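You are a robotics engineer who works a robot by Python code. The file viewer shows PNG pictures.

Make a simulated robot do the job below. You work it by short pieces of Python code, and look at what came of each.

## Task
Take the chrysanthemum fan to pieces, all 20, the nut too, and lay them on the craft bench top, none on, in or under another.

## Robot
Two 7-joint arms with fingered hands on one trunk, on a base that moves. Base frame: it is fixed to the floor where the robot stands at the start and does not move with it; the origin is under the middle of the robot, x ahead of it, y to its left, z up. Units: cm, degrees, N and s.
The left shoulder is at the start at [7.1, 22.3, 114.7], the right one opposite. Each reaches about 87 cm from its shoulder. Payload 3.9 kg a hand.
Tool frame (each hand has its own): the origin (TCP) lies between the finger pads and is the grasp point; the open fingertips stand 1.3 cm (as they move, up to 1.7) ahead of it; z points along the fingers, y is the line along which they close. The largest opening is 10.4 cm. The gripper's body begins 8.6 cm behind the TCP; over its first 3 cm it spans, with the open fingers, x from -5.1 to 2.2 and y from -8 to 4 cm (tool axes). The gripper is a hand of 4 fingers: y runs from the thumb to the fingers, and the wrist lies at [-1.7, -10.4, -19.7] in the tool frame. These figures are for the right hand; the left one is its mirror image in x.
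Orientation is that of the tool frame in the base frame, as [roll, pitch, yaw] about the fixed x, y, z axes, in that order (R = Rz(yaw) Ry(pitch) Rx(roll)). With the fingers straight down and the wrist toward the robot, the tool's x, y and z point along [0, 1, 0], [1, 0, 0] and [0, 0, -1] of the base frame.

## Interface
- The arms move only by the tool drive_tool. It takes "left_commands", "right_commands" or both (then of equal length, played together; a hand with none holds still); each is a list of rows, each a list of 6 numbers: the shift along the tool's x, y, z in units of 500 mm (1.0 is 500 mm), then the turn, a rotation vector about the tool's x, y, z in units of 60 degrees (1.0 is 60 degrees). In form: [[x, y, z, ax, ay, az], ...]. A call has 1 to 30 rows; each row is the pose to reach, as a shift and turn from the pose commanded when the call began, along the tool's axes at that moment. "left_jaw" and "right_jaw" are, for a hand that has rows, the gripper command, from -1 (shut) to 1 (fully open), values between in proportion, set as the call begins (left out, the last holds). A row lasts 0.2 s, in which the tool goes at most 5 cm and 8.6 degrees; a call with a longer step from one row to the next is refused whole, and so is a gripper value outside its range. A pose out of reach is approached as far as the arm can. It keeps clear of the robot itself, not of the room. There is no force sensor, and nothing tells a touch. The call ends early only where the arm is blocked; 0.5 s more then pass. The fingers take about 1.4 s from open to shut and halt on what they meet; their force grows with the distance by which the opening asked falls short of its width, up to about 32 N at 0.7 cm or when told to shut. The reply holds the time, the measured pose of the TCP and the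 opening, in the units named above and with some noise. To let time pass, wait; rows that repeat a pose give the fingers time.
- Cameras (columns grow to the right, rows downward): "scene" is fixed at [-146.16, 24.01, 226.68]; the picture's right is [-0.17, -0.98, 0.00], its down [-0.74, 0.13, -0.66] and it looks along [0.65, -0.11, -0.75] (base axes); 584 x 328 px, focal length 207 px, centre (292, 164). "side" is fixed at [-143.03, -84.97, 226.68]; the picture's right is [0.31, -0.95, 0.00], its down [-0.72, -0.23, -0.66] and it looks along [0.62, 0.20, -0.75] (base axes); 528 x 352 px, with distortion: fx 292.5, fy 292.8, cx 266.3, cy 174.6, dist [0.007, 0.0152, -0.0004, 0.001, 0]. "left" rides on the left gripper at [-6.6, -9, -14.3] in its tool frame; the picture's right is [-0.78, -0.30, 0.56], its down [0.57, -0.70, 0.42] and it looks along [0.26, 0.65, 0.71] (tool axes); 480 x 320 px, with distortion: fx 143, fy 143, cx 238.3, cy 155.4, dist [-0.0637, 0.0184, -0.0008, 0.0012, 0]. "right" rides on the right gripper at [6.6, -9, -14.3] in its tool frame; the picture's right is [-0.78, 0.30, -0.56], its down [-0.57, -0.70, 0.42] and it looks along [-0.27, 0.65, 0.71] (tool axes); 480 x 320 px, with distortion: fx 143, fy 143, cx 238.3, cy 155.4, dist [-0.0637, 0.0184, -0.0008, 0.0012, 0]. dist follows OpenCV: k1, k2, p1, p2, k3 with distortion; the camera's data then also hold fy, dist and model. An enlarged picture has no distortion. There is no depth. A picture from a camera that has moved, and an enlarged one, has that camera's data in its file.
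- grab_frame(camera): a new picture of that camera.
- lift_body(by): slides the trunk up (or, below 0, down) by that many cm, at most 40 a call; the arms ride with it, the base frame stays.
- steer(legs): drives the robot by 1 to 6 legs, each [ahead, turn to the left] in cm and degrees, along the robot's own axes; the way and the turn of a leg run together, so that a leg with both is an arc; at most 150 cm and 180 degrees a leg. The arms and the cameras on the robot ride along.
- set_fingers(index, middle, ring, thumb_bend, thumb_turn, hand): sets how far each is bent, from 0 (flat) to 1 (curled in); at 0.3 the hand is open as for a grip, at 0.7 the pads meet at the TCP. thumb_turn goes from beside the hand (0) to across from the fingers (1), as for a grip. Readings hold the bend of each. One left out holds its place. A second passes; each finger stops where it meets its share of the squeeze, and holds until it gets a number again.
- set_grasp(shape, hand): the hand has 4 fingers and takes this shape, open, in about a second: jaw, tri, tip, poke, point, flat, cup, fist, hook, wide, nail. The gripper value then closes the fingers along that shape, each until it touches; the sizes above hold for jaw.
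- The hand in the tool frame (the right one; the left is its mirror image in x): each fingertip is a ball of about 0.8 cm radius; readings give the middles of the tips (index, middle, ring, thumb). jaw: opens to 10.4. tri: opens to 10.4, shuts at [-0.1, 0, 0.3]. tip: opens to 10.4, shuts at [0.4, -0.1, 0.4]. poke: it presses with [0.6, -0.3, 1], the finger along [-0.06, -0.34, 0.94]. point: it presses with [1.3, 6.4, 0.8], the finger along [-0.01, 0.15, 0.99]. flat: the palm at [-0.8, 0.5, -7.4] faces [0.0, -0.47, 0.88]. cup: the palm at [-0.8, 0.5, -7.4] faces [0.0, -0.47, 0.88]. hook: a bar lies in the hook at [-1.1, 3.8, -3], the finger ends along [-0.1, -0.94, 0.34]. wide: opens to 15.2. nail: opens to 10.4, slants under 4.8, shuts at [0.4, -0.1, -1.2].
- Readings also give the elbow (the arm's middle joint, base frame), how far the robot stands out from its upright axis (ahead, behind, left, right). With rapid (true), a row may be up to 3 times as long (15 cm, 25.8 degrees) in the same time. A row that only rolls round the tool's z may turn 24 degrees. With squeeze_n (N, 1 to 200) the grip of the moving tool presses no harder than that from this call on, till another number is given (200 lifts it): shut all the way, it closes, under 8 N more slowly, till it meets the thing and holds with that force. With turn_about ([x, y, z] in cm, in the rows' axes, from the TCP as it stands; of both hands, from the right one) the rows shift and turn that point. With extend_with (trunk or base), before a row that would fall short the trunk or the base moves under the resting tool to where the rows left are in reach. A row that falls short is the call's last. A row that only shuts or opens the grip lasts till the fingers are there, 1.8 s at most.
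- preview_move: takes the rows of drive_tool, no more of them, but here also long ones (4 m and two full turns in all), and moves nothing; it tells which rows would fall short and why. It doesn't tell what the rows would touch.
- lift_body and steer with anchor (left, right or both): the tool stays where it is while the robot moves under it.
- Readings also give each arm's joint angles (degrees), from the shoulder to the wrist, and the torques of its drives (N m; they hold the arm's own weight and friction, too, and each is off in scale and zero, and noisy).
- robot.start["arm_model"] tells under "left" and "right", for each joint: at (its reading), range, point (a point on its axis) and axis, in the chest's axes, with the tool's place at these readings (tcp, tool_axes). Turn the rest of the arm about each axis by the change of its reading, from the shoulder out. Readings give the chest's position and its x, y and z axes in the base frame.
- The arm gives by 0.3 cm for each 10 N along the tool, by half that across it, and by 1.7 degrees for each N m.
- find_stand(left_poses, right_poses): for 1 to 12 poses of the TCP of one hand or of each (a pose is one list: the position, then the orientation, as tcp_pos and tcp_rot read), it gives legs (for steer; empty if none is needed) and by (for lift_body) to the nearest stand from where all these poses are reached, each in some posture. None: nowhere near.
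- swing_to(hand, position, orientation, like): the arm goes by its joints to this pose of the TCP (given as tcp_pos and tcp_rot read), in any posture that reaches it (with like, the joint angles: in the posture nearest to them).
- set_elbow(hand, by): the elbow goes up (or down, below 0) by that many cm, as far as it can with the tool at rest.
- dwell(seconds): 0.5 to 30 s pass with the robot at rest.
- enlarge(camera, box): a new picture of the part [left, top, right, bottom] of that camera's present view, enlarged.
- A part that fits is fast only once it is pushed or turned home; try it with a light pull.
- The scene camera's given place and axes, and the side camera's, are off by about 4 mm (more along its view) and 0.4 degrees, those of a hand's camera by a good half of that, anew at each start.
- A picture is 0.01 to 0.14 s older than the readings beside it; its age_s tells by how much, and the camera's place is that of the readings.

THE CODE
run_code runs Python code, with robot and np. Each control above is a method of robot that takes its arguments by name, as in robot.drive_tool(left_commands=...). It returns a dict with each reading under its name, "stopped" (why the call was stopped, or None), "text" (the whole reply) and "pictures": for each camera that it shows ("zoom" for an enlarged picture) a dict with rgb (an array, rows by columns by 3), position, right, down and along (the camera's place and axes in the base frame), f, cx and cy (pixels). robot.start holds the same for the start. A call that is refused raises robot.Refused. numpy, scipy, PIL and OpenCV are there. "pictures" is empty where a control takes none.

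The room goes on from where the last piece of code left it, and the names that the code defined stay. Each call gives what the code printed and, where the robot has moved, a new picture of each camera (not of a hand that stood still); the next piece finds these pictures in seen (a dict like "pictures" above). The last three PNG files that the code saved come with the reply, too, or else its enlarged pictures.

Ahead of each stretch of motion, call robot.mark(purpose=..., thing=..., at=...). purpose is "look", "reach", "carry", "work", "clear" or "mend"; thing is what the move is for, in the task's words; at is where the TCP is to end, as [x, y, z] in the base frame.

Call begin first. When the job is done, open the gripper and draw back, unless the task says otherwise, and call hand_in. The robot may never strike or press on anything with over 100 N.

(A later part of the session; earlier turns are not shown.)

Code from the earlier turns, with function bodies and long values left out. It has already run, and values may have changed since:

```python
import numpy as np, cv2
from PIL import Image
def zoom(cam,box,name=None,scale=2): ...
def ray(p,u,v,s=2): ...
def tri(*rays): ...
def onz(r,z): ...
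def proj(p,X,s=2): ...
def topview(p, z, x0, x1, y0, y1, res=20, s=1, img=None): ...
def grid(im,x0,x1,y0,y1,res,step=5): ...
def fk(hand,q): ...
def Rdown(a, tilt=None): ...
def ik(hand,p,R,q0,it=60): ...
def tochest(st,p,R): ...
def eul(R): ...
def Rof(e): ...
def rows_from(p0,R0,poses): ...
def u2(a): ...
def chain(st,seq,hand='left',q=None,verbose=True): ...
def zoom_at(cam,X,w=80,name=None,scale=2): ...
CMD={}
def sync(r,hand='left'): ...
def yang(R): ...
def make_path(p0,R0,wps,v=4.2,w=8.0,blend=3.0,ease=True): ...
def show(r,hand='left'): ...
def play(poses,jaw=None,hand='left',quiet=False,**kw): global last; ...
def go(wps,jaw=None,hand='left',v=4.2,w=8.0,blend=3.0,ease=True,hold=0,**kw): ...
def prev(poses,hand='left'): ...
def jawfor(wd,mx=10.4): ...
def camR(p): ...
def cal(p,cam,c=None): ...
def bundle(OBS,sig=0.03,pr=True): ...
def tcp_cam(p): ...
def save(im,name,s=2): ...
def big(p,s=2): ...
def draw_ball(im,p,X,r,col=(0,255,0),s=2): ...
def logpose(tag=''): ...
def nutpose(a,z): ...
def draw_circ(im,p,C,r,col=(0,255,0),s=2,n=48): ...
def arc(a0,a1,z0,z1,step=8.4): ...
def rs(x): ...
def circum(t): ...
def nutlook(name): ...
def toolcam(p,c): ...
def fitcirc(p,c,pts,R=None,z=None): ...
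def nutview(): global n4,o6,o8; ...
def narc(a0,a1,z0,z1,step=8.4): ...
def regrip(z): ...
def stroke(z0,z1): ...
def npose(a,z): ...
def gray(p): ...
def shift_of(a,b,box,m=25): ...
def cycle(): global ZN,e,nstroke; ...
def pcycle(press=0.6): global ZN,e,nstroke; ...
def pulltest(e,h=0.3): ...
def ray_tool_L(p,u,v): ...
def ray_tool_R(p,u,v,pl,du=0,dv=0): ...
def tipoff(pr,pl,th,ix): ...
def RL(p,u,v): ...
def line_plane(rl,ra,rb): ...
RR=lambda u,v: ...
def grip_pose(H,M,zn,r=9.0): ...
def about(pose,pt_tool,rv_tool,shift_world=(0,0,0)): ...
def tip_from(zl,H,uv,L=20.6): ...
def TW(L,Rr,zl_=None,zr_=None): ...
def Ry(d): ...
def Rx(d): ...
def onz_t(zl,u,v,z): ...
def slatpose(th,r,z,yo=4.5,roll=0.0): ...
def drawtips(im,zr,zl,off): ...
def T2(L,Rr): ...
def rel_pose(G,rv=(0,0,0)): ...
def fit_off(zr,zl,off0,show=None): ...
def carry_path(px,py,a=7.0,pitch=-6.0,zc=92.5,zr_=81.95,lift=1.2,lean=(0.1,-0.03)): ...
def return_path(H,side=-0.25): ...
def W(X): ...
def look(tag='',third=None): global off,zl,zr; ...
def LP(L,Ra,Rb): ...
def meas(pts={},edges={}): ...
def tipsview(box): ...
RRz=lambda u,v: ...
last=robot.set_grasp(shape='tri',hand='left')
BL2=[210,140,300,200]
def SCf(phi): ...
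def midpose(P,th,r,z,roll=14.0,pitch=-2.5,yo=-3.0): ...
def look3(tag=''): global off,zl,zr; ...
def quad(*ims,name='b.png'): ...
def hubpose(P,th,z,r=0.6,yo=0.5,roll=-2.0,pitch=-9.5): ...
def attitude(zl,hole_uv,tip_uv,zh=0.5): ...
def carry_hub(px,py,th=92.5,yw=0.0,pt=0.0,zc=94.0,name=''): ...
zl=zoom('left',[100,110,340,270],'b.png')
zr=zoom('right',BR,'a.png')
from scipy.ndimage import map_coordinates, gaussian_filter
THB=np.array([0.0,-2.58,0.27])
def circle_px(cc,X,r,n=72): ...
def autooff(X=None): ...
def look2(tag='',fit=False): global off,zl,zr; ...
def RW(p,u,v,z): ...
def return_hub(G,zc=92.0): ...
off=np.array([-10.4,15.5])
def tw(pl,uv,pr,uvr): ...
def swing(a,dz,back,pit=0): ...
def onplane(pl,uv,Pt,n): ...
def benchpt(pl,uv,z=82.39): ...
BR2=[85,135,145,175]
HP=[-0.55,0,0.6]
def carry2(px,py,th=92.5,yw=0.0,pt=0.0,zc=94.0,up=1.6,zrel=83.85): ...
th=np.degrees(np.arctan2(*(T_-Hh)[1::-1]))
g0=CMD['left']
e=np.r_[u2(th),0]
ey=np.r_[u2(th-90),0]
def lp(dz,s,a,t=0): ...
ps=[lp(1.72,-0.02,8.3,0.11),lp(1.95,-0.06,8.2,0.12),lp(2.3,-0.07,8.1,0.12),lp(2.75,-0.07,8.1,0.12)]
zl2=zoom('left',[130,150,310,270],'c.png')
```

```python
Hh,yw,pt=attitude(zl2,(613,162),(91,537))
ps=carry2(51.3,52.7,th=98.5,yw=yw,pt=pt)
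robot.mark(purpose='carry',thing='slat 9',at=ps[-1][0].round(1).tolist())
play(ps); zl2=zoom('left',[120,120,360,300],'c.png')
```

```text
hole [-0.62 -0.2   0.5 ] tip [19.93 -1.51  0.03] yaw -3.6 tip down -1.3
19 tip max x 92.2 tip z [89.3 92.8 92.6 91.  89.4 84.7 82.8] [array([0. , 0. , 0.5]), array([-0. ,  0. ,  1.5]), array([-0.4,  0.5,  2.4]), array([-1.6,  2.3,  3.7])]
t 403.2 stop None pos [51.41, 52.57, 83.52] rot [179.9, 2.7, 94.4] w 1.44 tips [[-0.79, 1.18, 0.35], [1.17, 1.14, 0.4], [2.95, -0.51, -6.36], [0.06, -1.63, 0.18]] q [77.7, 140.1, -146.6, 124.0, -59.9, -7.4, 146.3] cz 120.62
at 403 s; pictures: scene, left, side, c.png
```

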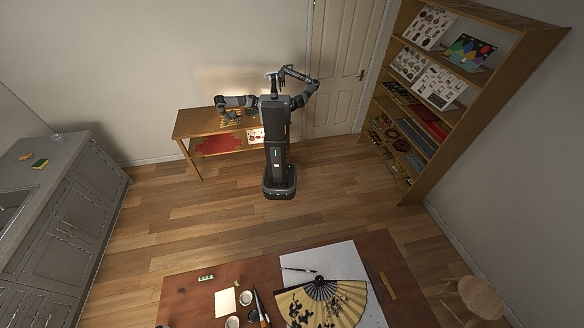

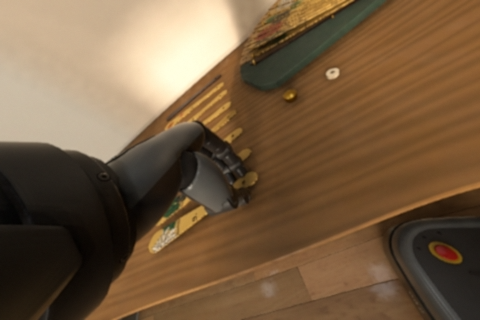

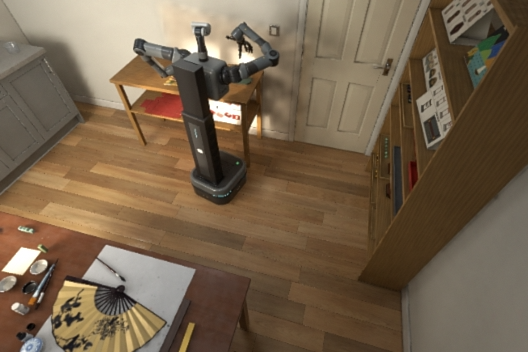

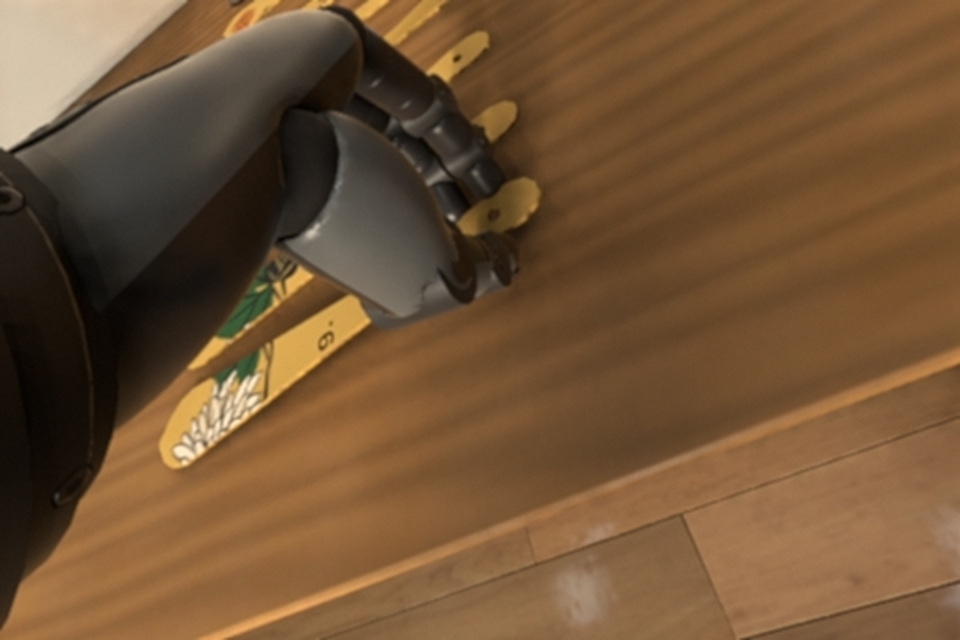

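```python
robot.mark(purpose='clear',thing='slat 9',at=(CMD['left'][0]+[0,0,2.4]).round(1).tolist())
play([CMD['left']],jaw=jawfor(3.6)); zl2=zoom('left',[120,120,360,300],'c.png')
z1=zoom('right',BR2,'a.png'); zt=zoom('right',[75,80,150,130],'b.png'); print(last['left_elbow'])
```

```text
t 404.8 stop None pos [51.43, 52.58, 83.52] rot [180.0, 2.7, 94.4] w 3.68 tips [[-0.89, 2.52, 0.43], [1.07, 2.59, 0.42], [3.01, -0.73, -5.49], [0.04, -2.73, 0.2]] q [77.6, 140.1, -146.5, 124.0, -59.8, -7.5, 146.2] cz 120.62
[20.31, 58.93, 130.38]
at 405 s; pictures: scene, left, side, c.png, a.png, b.png
```

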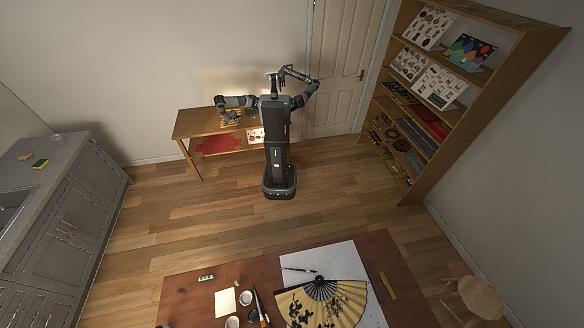

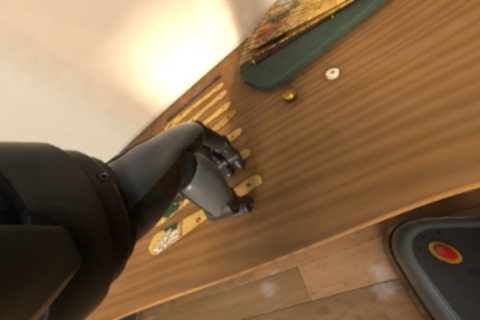

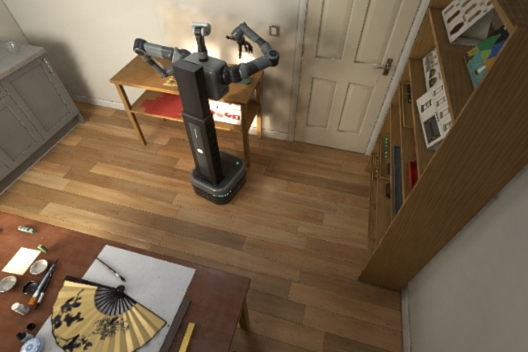

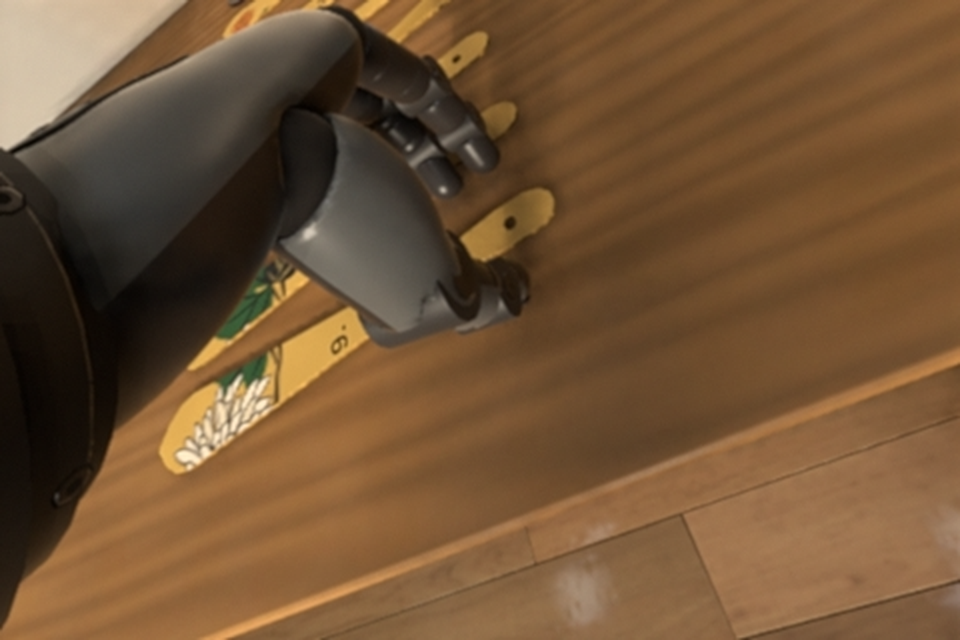

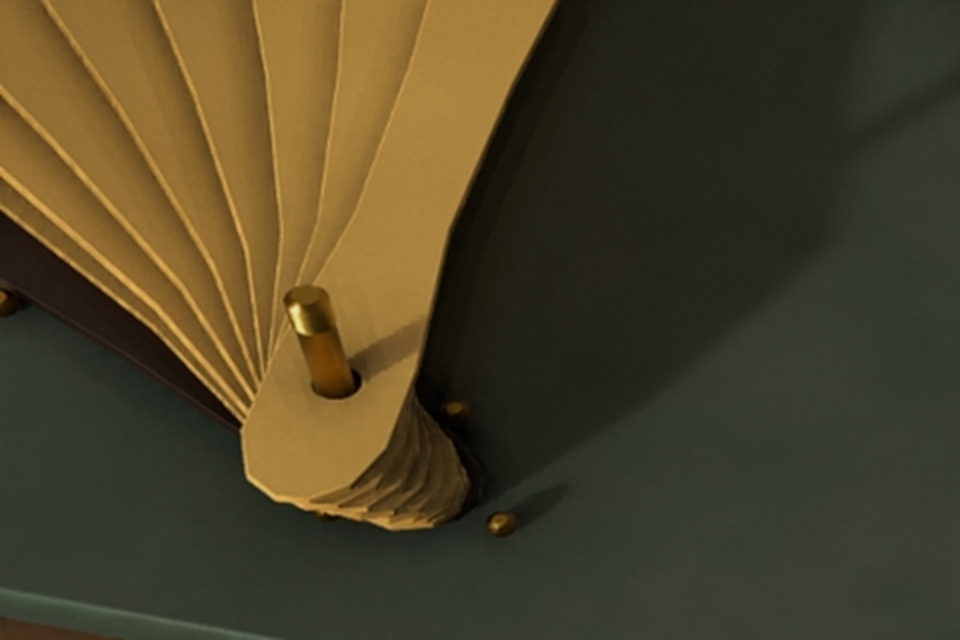

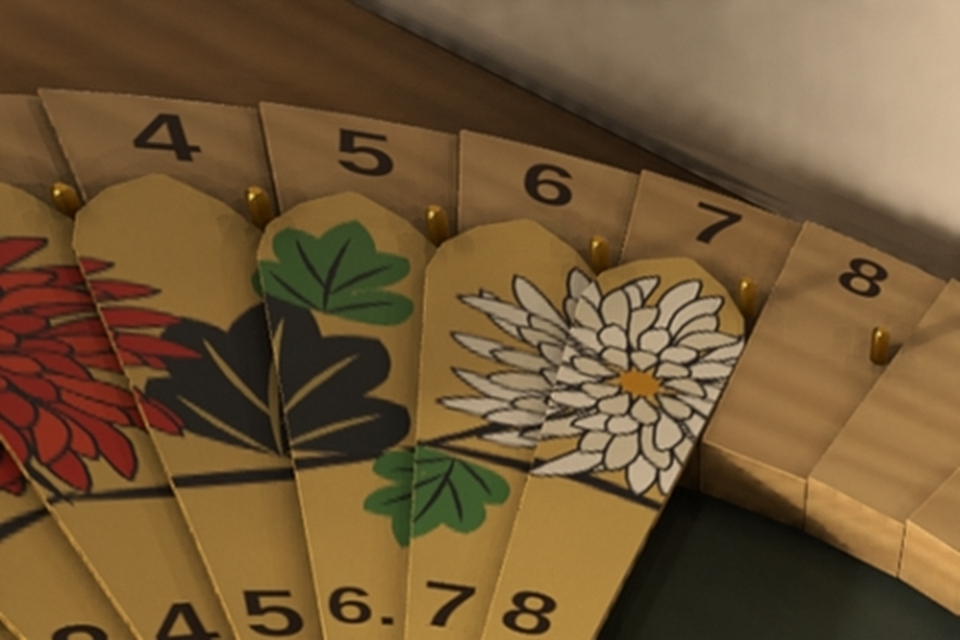

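```python
print(benchpt(zl2,(510,223)),benchpt(zl2,(165,468)))
Hh=RW(z1,336,384,85.83); T_=RW(zt,690,258,85.7); th=np.degrees(np.arctan2(*(T_-Hh)[1::-1])); print(Hh,th,RW(z1,307,296,88.95))
for nm,uv in [('t7',(526,219)),('t6',(353,192)),('t5',(157,174))]:
    T_=RW(zt,*uv,85.7-0.235*(8-int(nm[1:]))); print(nm,np.degrees(np.arctan2(*(T_-Hh)[1::-1])).round(1))
P=Hh[:2]+[-0.08,0.08]; z=85.80
G=hubpose(P,th,z,yo=0); ps=return_hub(G); print(prev(ps))
robot.mark(purpose='reach',thing='slat 8',at=G[0].round(1).tolist())
play(ps); look2('s8',fit=True)
```

```text
[51.1 52.  82.4] [47.8 71.9 82.4]
[72.03 22.31 85.83] 15.653922792794617 [72.06 22.32 88.95]
t7 24.5
t6 32.9
t5 41.6
every row is in reach
left fingertips at the last pose, as now bent (base frame): [[72.3, 19.6, 86.0], [74.2, 20.1, 85.7], [75.9, 24.2, 91.0], [71.7, 24.9, 85.9]]
t 409.1 stop None pos [72.4, 22.42, 86.25] rot [178.0, 9.5, 15.6] w 3.7 tips [[-0.89, 2.52, 0.43], [1.07, 2.59, 0.42], [3.01, -0.73, -5.49], [0.04, -2.73, 0.2]] q [74.4, 74.7, -110.3, 90.1, -21.9, 34.0, 99.3] cz 120.9
s8 cmd [72.61 22.55 86.29] read-cmd [-0.21 -0.13 -0.04] cam-cmd [-0.1  -0.05  0.1 ] rot [-0.02 -0.03  0.08]
offset fit (np.float64(14.448208177599794), (np.float64(-7.0), np.float64(-15.0)))
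at 409 s; pictures: scene, left, side, c.png, a.png
```

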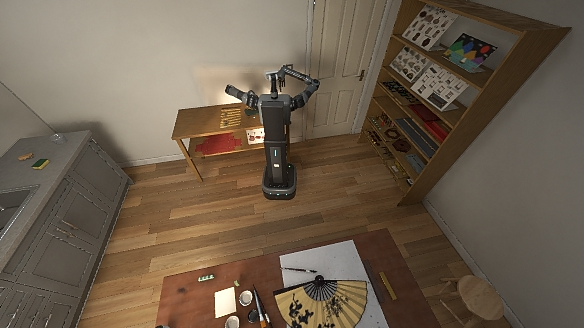

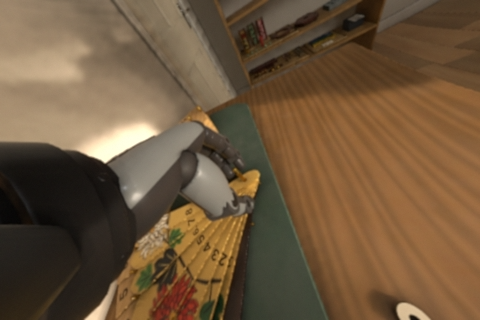

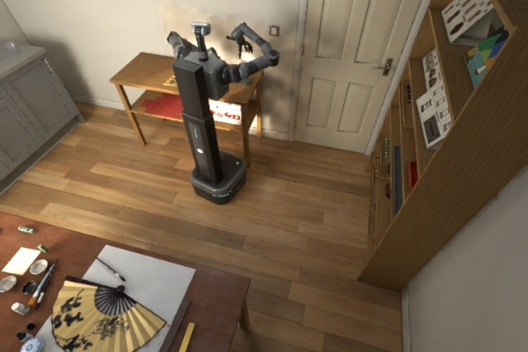

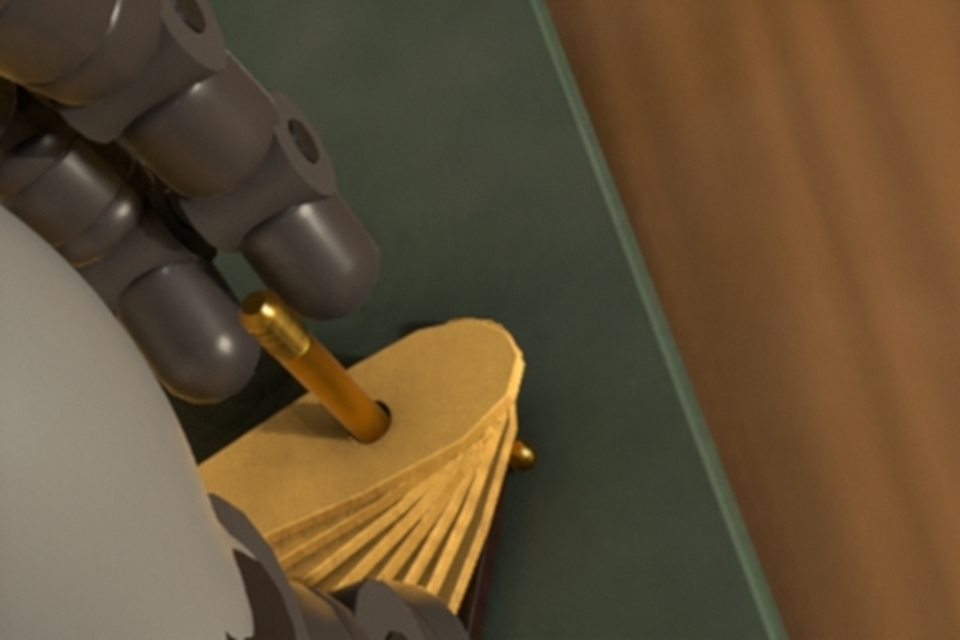

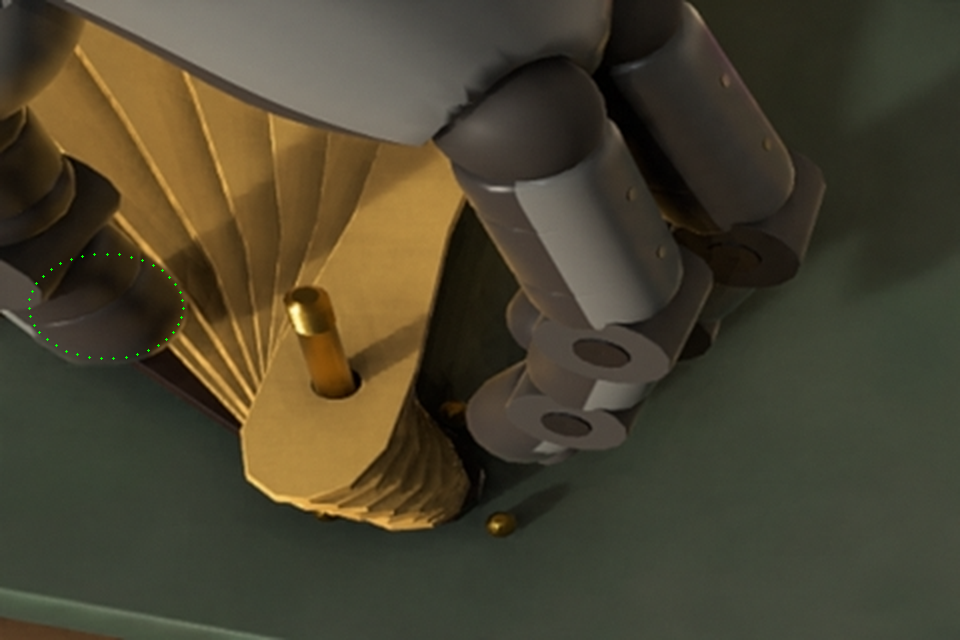

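```python
IXB=np.array([-0.88,2.55,0.41]); MDB=np.array([1.12,2.53,0.41])
def fitball(X,dir_tool,zr_,zl_,thr=0.1,rng=14,o0=None):
    pc,Rc=tcp_cam(zl_); cc=cal(zr_,'right'); Xw=pc+Rc@X
    Pp=circle_px(cc,Xw,0.8); c=Pp.mean(0); N=(Pp-c)/np.linalg.norm(Pp-c,axis=1)[:,None]
    dv=proj(cc,Xw+Rc@np.array(dir_tool))-proj(cc,Xw); dv/=np.linalg.norm(dv); mk=N@dv>thr; Pp=Pp[mk]; N=N[mk]
    g=np.array(Image.fromarray(zr_['rgb']).resize((960,640),Image.LANCZOS)).astype(float); g=gaussian_filter(g,(1,1,0))
    best=(-1,None)
    for du in np.arange(-rng,rng+.1,1):
        for dv_ in np.arange(-rng,rng+.1,1):
            Q=Pp+o0+[du,dv_]; A=Q+2.5*N; B=Q-2.5*N
            d=np.stack([map_coordinates(g[...,k],[A[:,1],A[:,0]],order=1)-map_coordinates(g[...,k],[B[:,1],B[:,0]],order=1) for k in range(3)],1)
            s=np.clip(np.linalg.norm(d,axis=1),0,28).mean()
            if s>best[0]: best=(s,o0+[du,dv_])
    return best
print(off)
ft=fitball(THB,[-0.25,0.7,0.4],zr,zl,0.3,o0=off); fi=fitball(IXB,[0,-0.8,0.5],zr,zl,0.3,o0=off); print(ft,fi)
im=np.array(Image.fromarray(zr['rgb']).resize((960,640),Image.LANCZOS)); pc,Rc=tcp_cam(zl)
for X,o in ((THB,ft[1]),(IXB,fi[1]),(MDB,fi[1])):
    cc=dict(cal(zr,'right')); cc['cx']+=o[0]/2; cc['cy']+=o[1]/2; draw_ball(im,cc,pc+Rc@X,0.8)
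Image.fromarray(im).save('a.png')
for o in (off.copy(),ft[1],fi[1]):
    off=o; m=meas({'hole':((369,422),(336,384))})
```

```text
[-12.38121739   6.52486957]
(np.float64(22.159813293326454), array([-12.38121739,  13.52486957])) (np.float64(28.0), array([-4.38121739, 12.52486957]))
hole [-0.65  0.18  0.69] [0.01, 0.01] [71.94 22.15 85.73]
hole [-0.62  0.16  0.62] [0.06, 0.06] [71.98 22.19 85.79]
hole [-0.68  0.1   0.54] [0.04, 0.04] [71.91 22.23 85.88]
at 409 s; pictures: a.png
```

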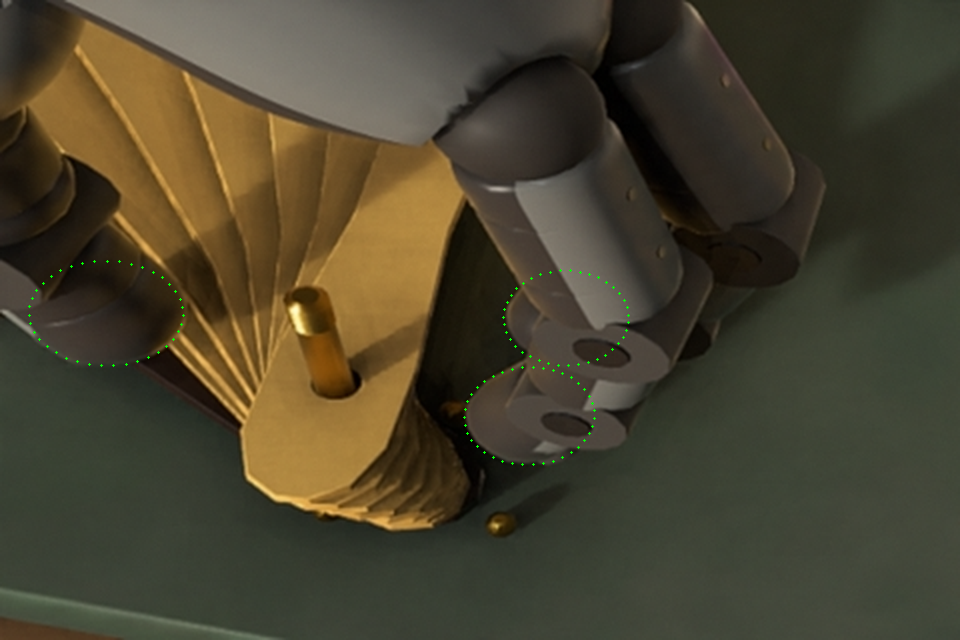

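```python
off=ft[1]
p0,R0=CMD['left']; g=(p0+R0@np.array([-0.06,0.12,0.08]),R0)
play([g]); play([g],jaw=-1,squeeze_n=6)
zs=zoom('left',BL2,'b.png')
g0=CMD['left']; e=np.r_[u2(th),0]; ey=np.r_[u2(th-90),0]
ps=[lp(0.2,-0.1,2.5),lp(0.65,-0.12,5.5),lp(1.2,-0.06,7.5),lp(1.8,0.02,8.3)]
robot.mark(purpose='work',thing='slat 8 off the post',at=(g0[0]+[0,0,3.1]).round(1).tolist())
play(ps); look2('s8 up')
```

```text
t 409.6 stop None pos [72.36, 22.23, 86.24] rot [178.0, 9.5, 15.7] w 3.7 tips [[-0.89, 2.52, 0.43], [1.07, 2.59, 0.42], [3.01, -0.73, -5.49], [0.04, -2.73, 0.2]] q [74.5, 74.6, -110.4, 90.3, -22.1, 33.7, 99.5] cz 120.9
t 411.1 stop None pos [72.41, 22.12, 86.23] rot [178.0, 9.5, 15.6] w 1.29 tips [[-0.89, 1.26, 0.35], [1.06, 1.26, 0.37], [3.03, -0.69, -5.56], [-0.05, -1.68, 0.25]] q [74.5, 74.6, -110.4, 90.3, -22.1, 33.7, 99.5] cz 120.9
t 412.3 stop None pos [72.31, 22.33, 87.98] rot [177.9, 1.1, 15.6] w 1.18 tips [[-0.84, 1.21, 0.38], [1.09, 1.15, 0.46], [3.05, -0.45, -6.3], [0.01, -1.69, 0.19]] q [78.0, 79.2, -111.7, 97.8, -28.5, 25.6, 101.2] cz 120.9
s8 up cmd [72.52 22.4  88.12] read-cmd [-0.21 -0.07 -0.14] cam-cmd [ 0.01 -0.12 -0.01] rot [-0.07 -0.24 -0.21]
at 412 s; pictures: scene, left, side, b.png, a.png, c.png
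```

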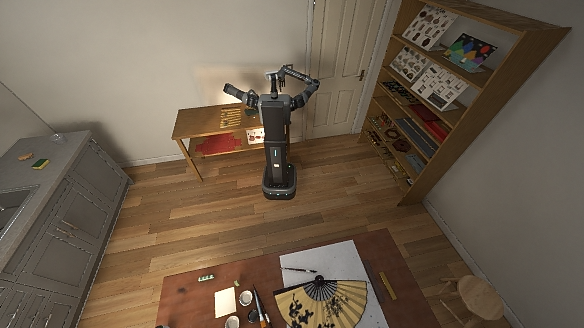

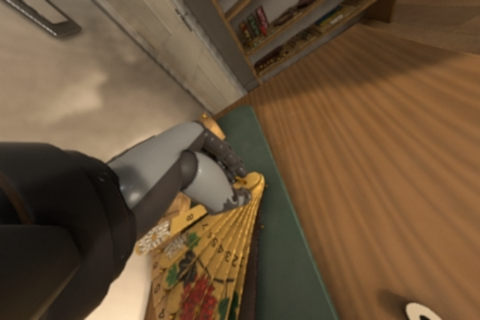

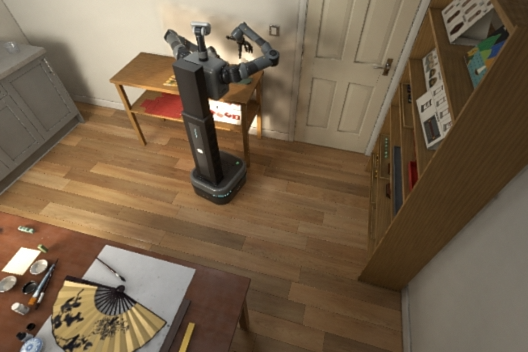

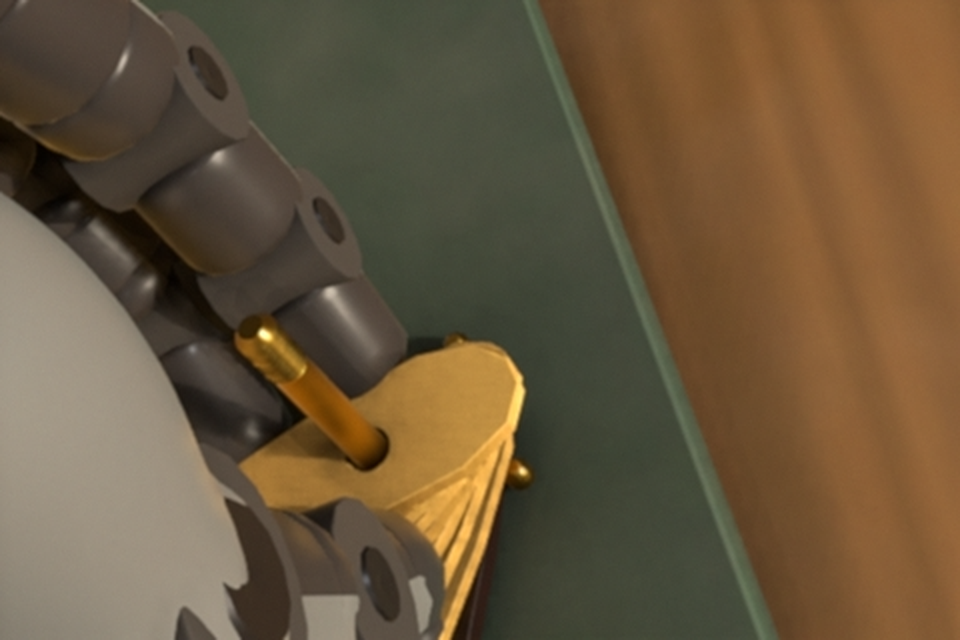

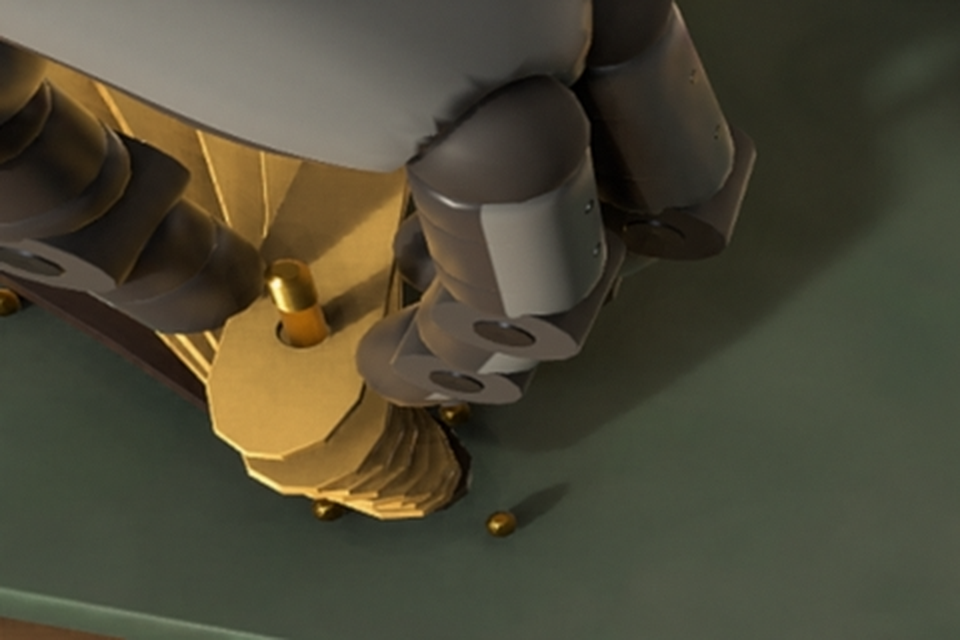

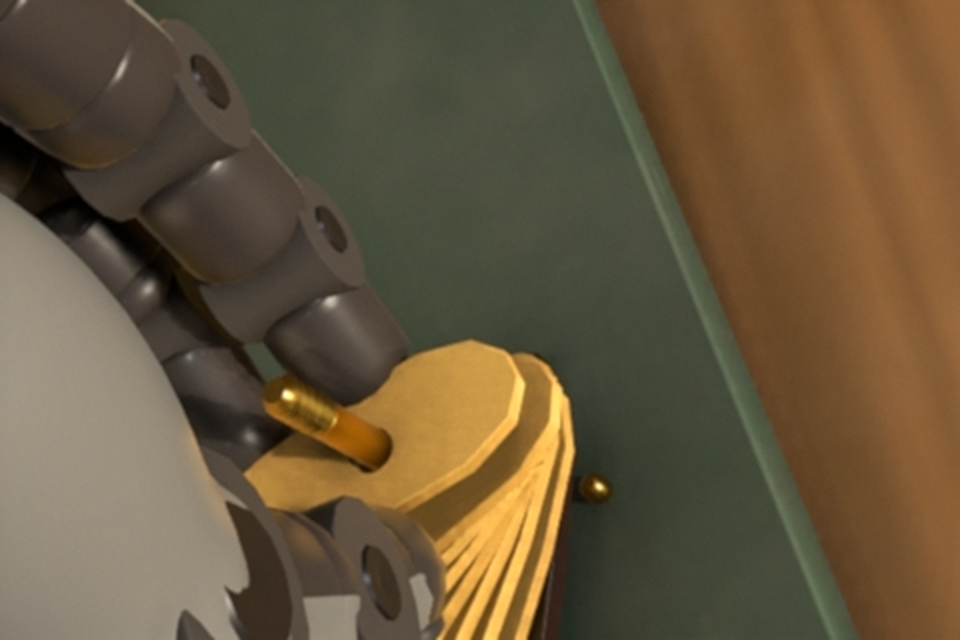

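```python
m=meas({'hole':((370,449),(301,333)),'top':((277,394),(286,270))})
za=zoom('right',[94,146,124,170],'a.png'); zb=zoom('left',[230,170,272,198],'c.png'); z2=zoom('right',[0,60,240,220],'b.png')
```

```text
hole [-0.61 -0.34  0.34] [0.07, 0.07] [71.84 22.55 87.78]
top [-0.55 -0.25 -1.55] [0.11, 0.11] [71.94 22.55 89.67]
at 412 s; pictures: a.png, c.png, b.png
```

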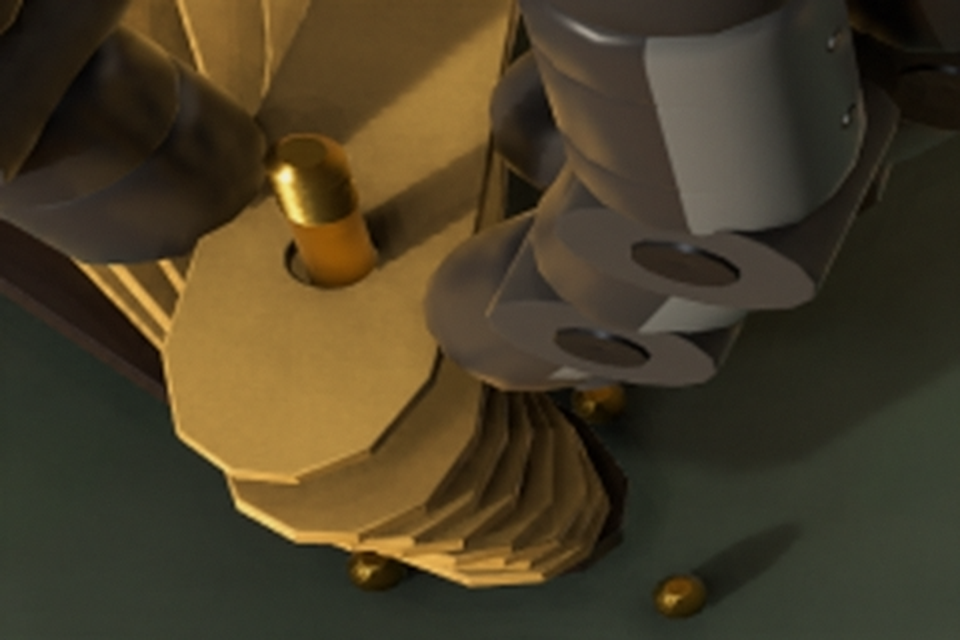

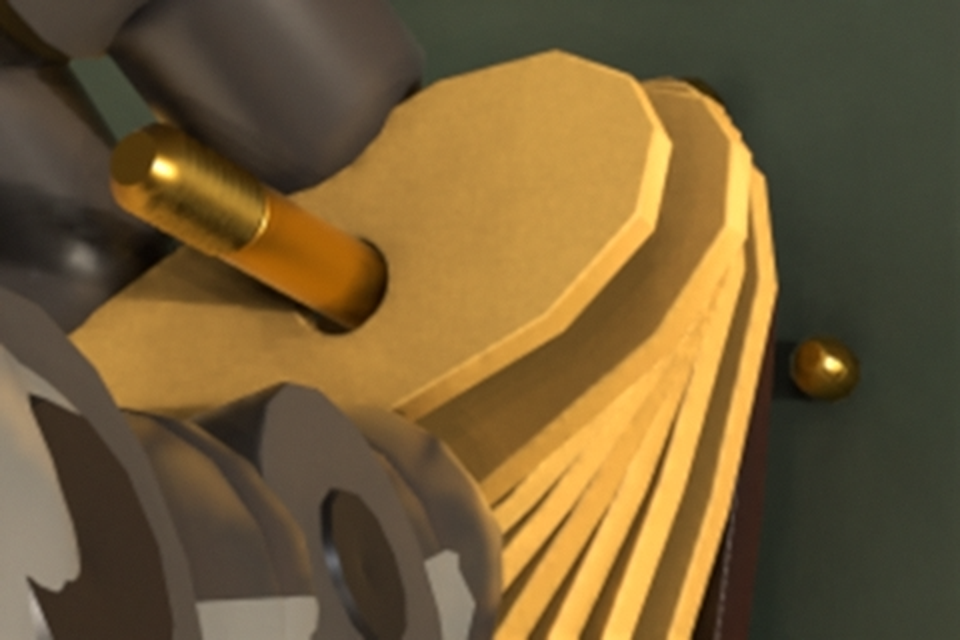

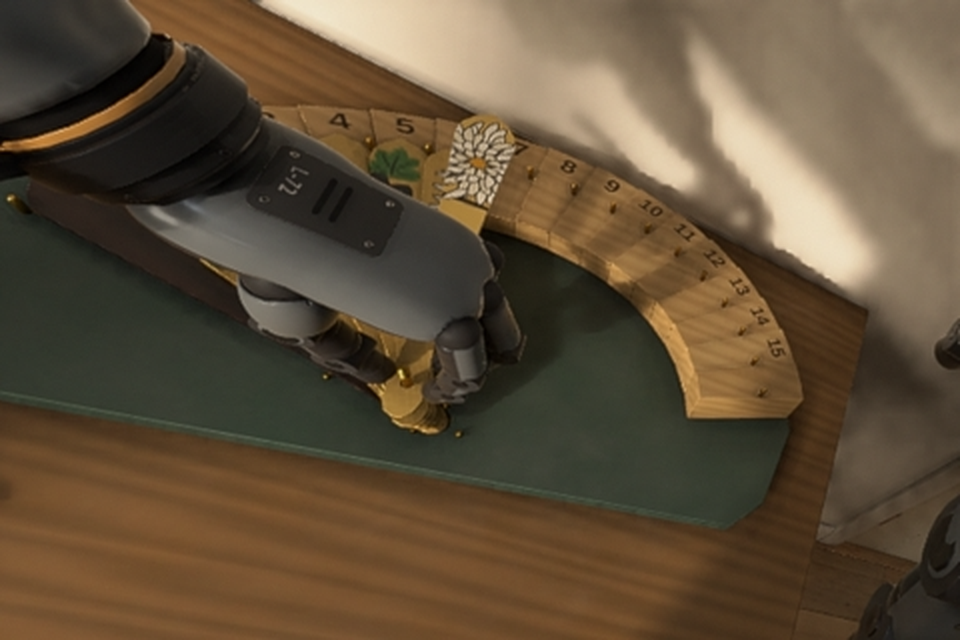

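```python
robot.mark(purpose='mend',thing='slat 8, free it on the post',at=lp(1.6,0.02,8.3,0.3)[0].round(1).tolist())
play([lp(1.7,0.02,8.3,0.12),lp(1.6,0.02,8.3,0.22),lp(1.55,0.02,8.3,0.3)]); look2('s8 up')
```

```text
t 413.3 stop None pos [72.48, 21.86, 87.72] rot [177.9, 1.1, 15.6] w 1.18 tips [[-0.79, 1.08, 0.4], [1.09, 1.15, 0.46], [2.98, -0.43, -6.44], [0.16, -1.71, 0.23]] q [77.9, 78.5, -111.8, 97.6, -28.5, 25.2, 101.4] cz 120.9
s8 up cmd [72.6  22.11 87.87] read-cmd [-0.12 -0.25 -0.15] cam-cmd [-0.16 -0.14 -0.05] rot [-0.28 -0.14 -0.31]
at 413 s; pictures: scene, left, side, a.png, c.png
```

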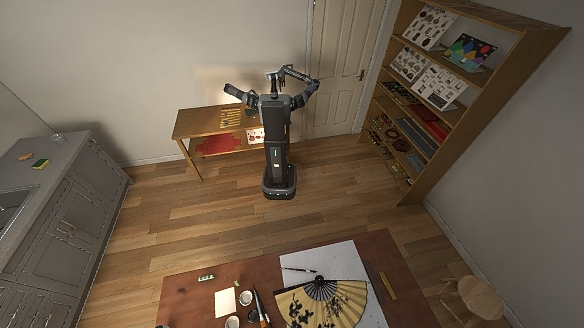

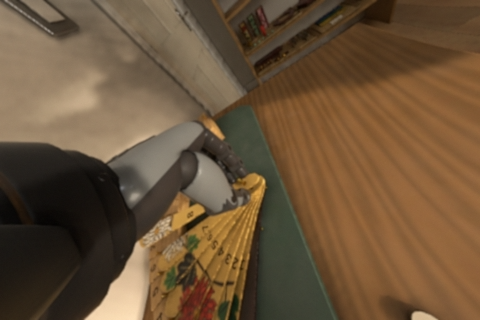

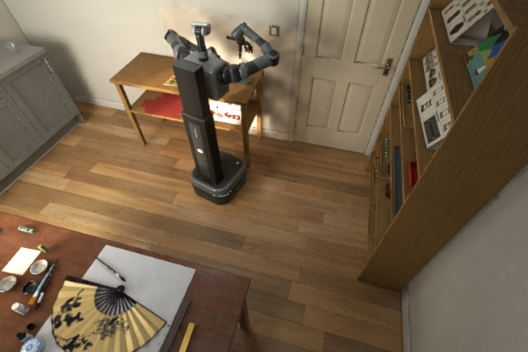

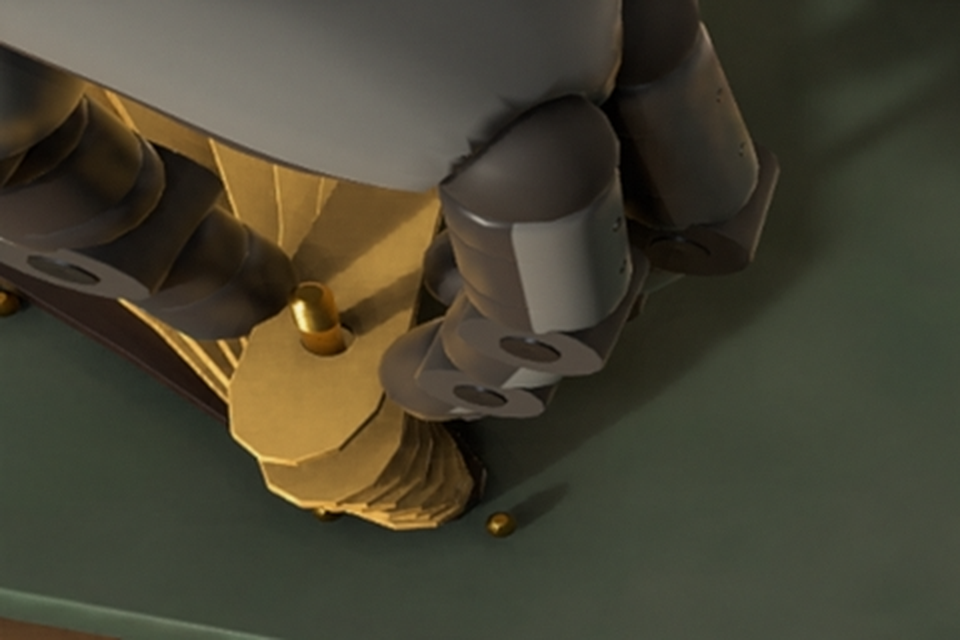

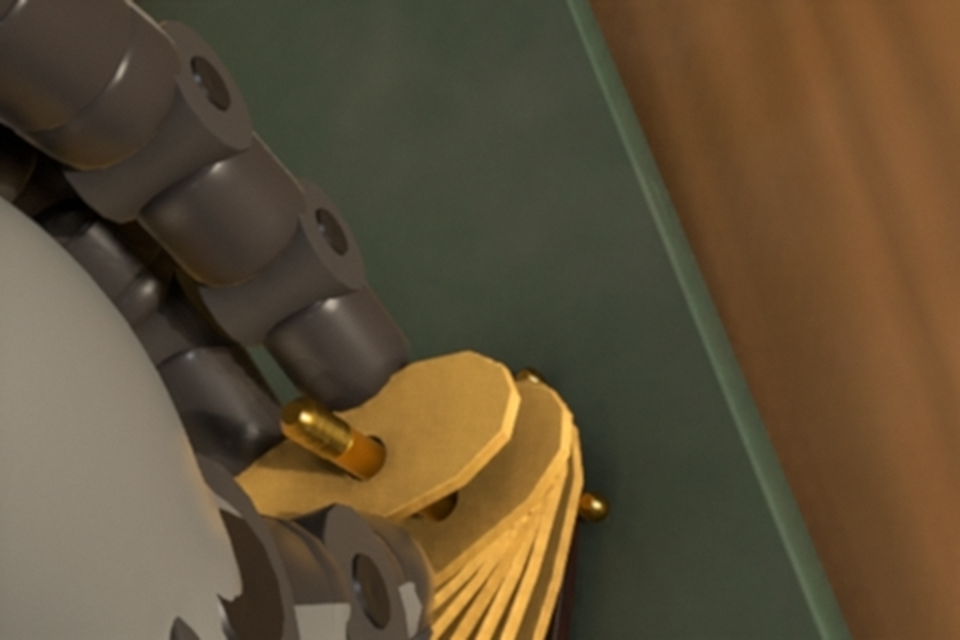

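```python
robot.mark(purpose='work',thing='slat 8 off the post',at=lp(3.1,0,8.2,0.22)[0].round(1).tolist())
play([lp(1.8,0.02,8.3,0.26),lp(2.05,0.0,8.3,0.23),lp(2.3,-0.02,8.2,0.21),lp(2.6,-0.02,8.2,0.21)]); look2('s8 thr')
```

```text
t 414.4 stop None pos [72.32, 22.06, 88.77] rot [177.9, 1.1, 15.5] w 1.03 tips [[-0.79, 1.08, 0.4], [1.09, 1.15, 0.46], [2.98, -0.43, -6.44], [0.09, -1.76, 0.32]] q [79.4, 79.7, -112.2, 98.5, -29.2, 26.0, 102.6] cz 120.9
s8 thr cmd [72.54 22.19 88.92] read-cmd [-0.22 -0.13 -0.15] cam-cmd [-0.11 -0.12 -0.06] rot [-0.13 -0.19 -0.27]
at 414 s; pictures: scene, left, side, a.png, c.png
```

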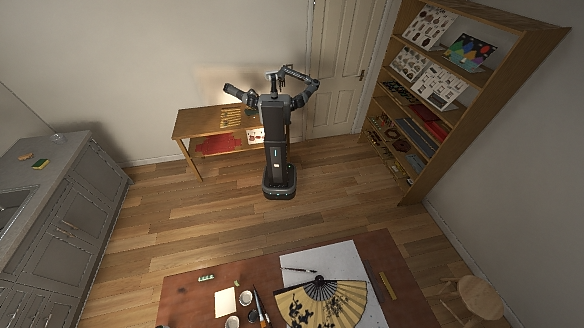

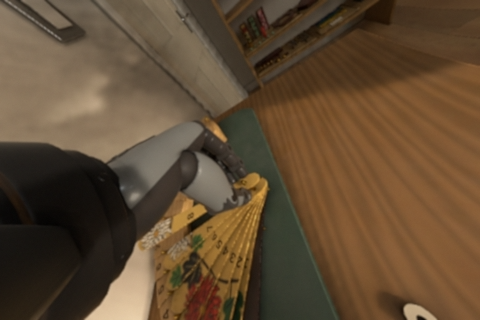

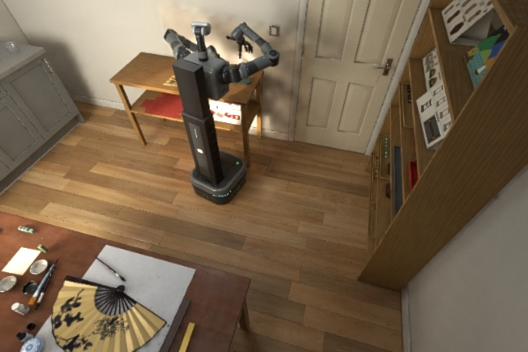

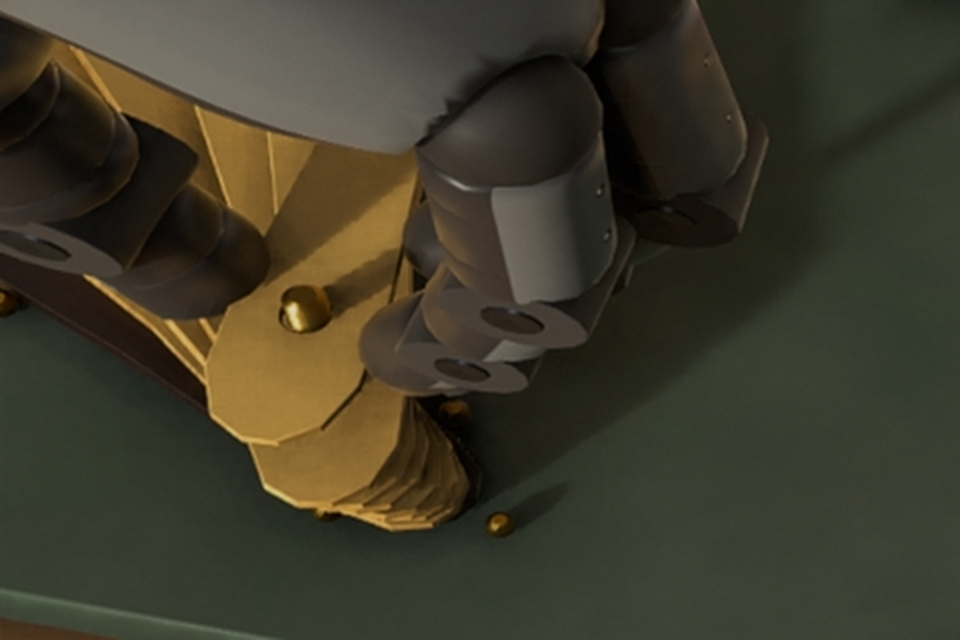

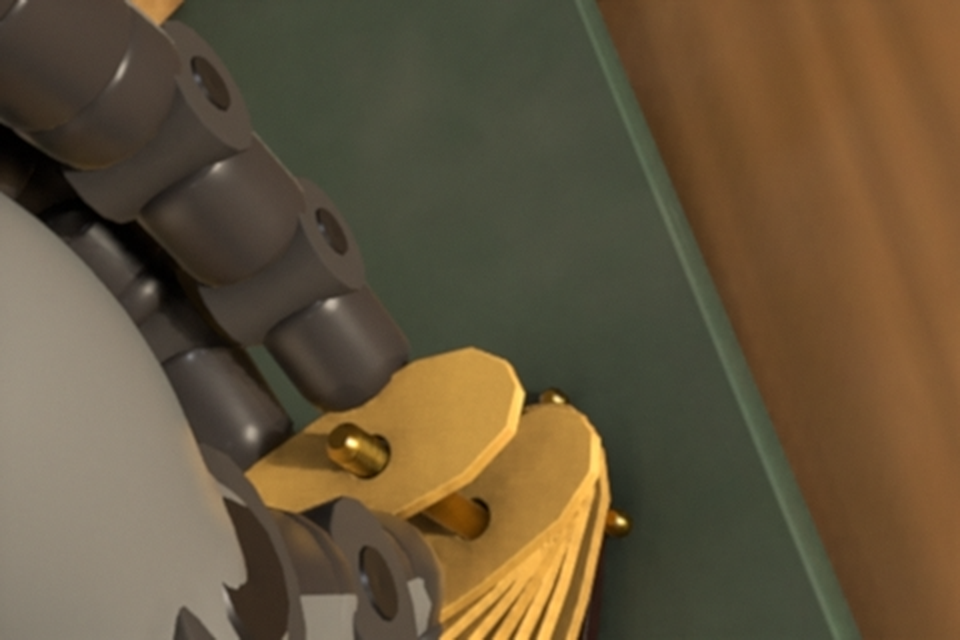

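```python
zl2=zoom('left',[130,150,310,270],'c.png'); zs=zoom('side',[100,30,220,110],'b.png')
for px in (83,81,78,76):
    try: ps=carry2(px,77.8,th=92.5,yw=-3,pt=-2,up=2.0); print(px,'ok')
    except AssertionError as ex: print(px,str(ex)[:300])
```

```text
83 left hand would fall short: row 18, 19, 20, 21 (row 18: the arm is stretched; short by 2.3 cm and 2.0 degrees; the last pose is in reach with the trunk moved by -15.0 cm; with extend_with the robot looks for a place from which the rows are in reach)
left fingertips at the last pose, as now bent (bas
81 left hand would fall short: row 18, 19, 20, 21 (row 18: the arm is stretched; short by 0.6 cm and 0.0 degrees; the last pose is in reach with the trunk moved by -10.0 cm; with extend_with the robot looks for a place from which the rows are in reach)
left fingertips at the last pose, as now bent (bas
21 tip max x 91.8 tip z [89.2 92.6 92.9 91.6 90.3 88.8 84. ] [array([0. , 0. , 0.5]), array([0. , 0. , 1.5]), array([0. , 0.3, 2.4]), array([0.2, 2.3, 3.9])]
78 ok
21 tip max x 91.8 tip z [89.2 92.5 92.9 91.6 90.3 88.8 84. ] [array([0. , 0. , 0.5]), array([0. , 0. , 1.5]), array([0. , 0.3, 2.4]), array([0.1, 2.3, 3.8])]
76 ok
at 414 s; pictures: scene, side, c.png, b.png
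```

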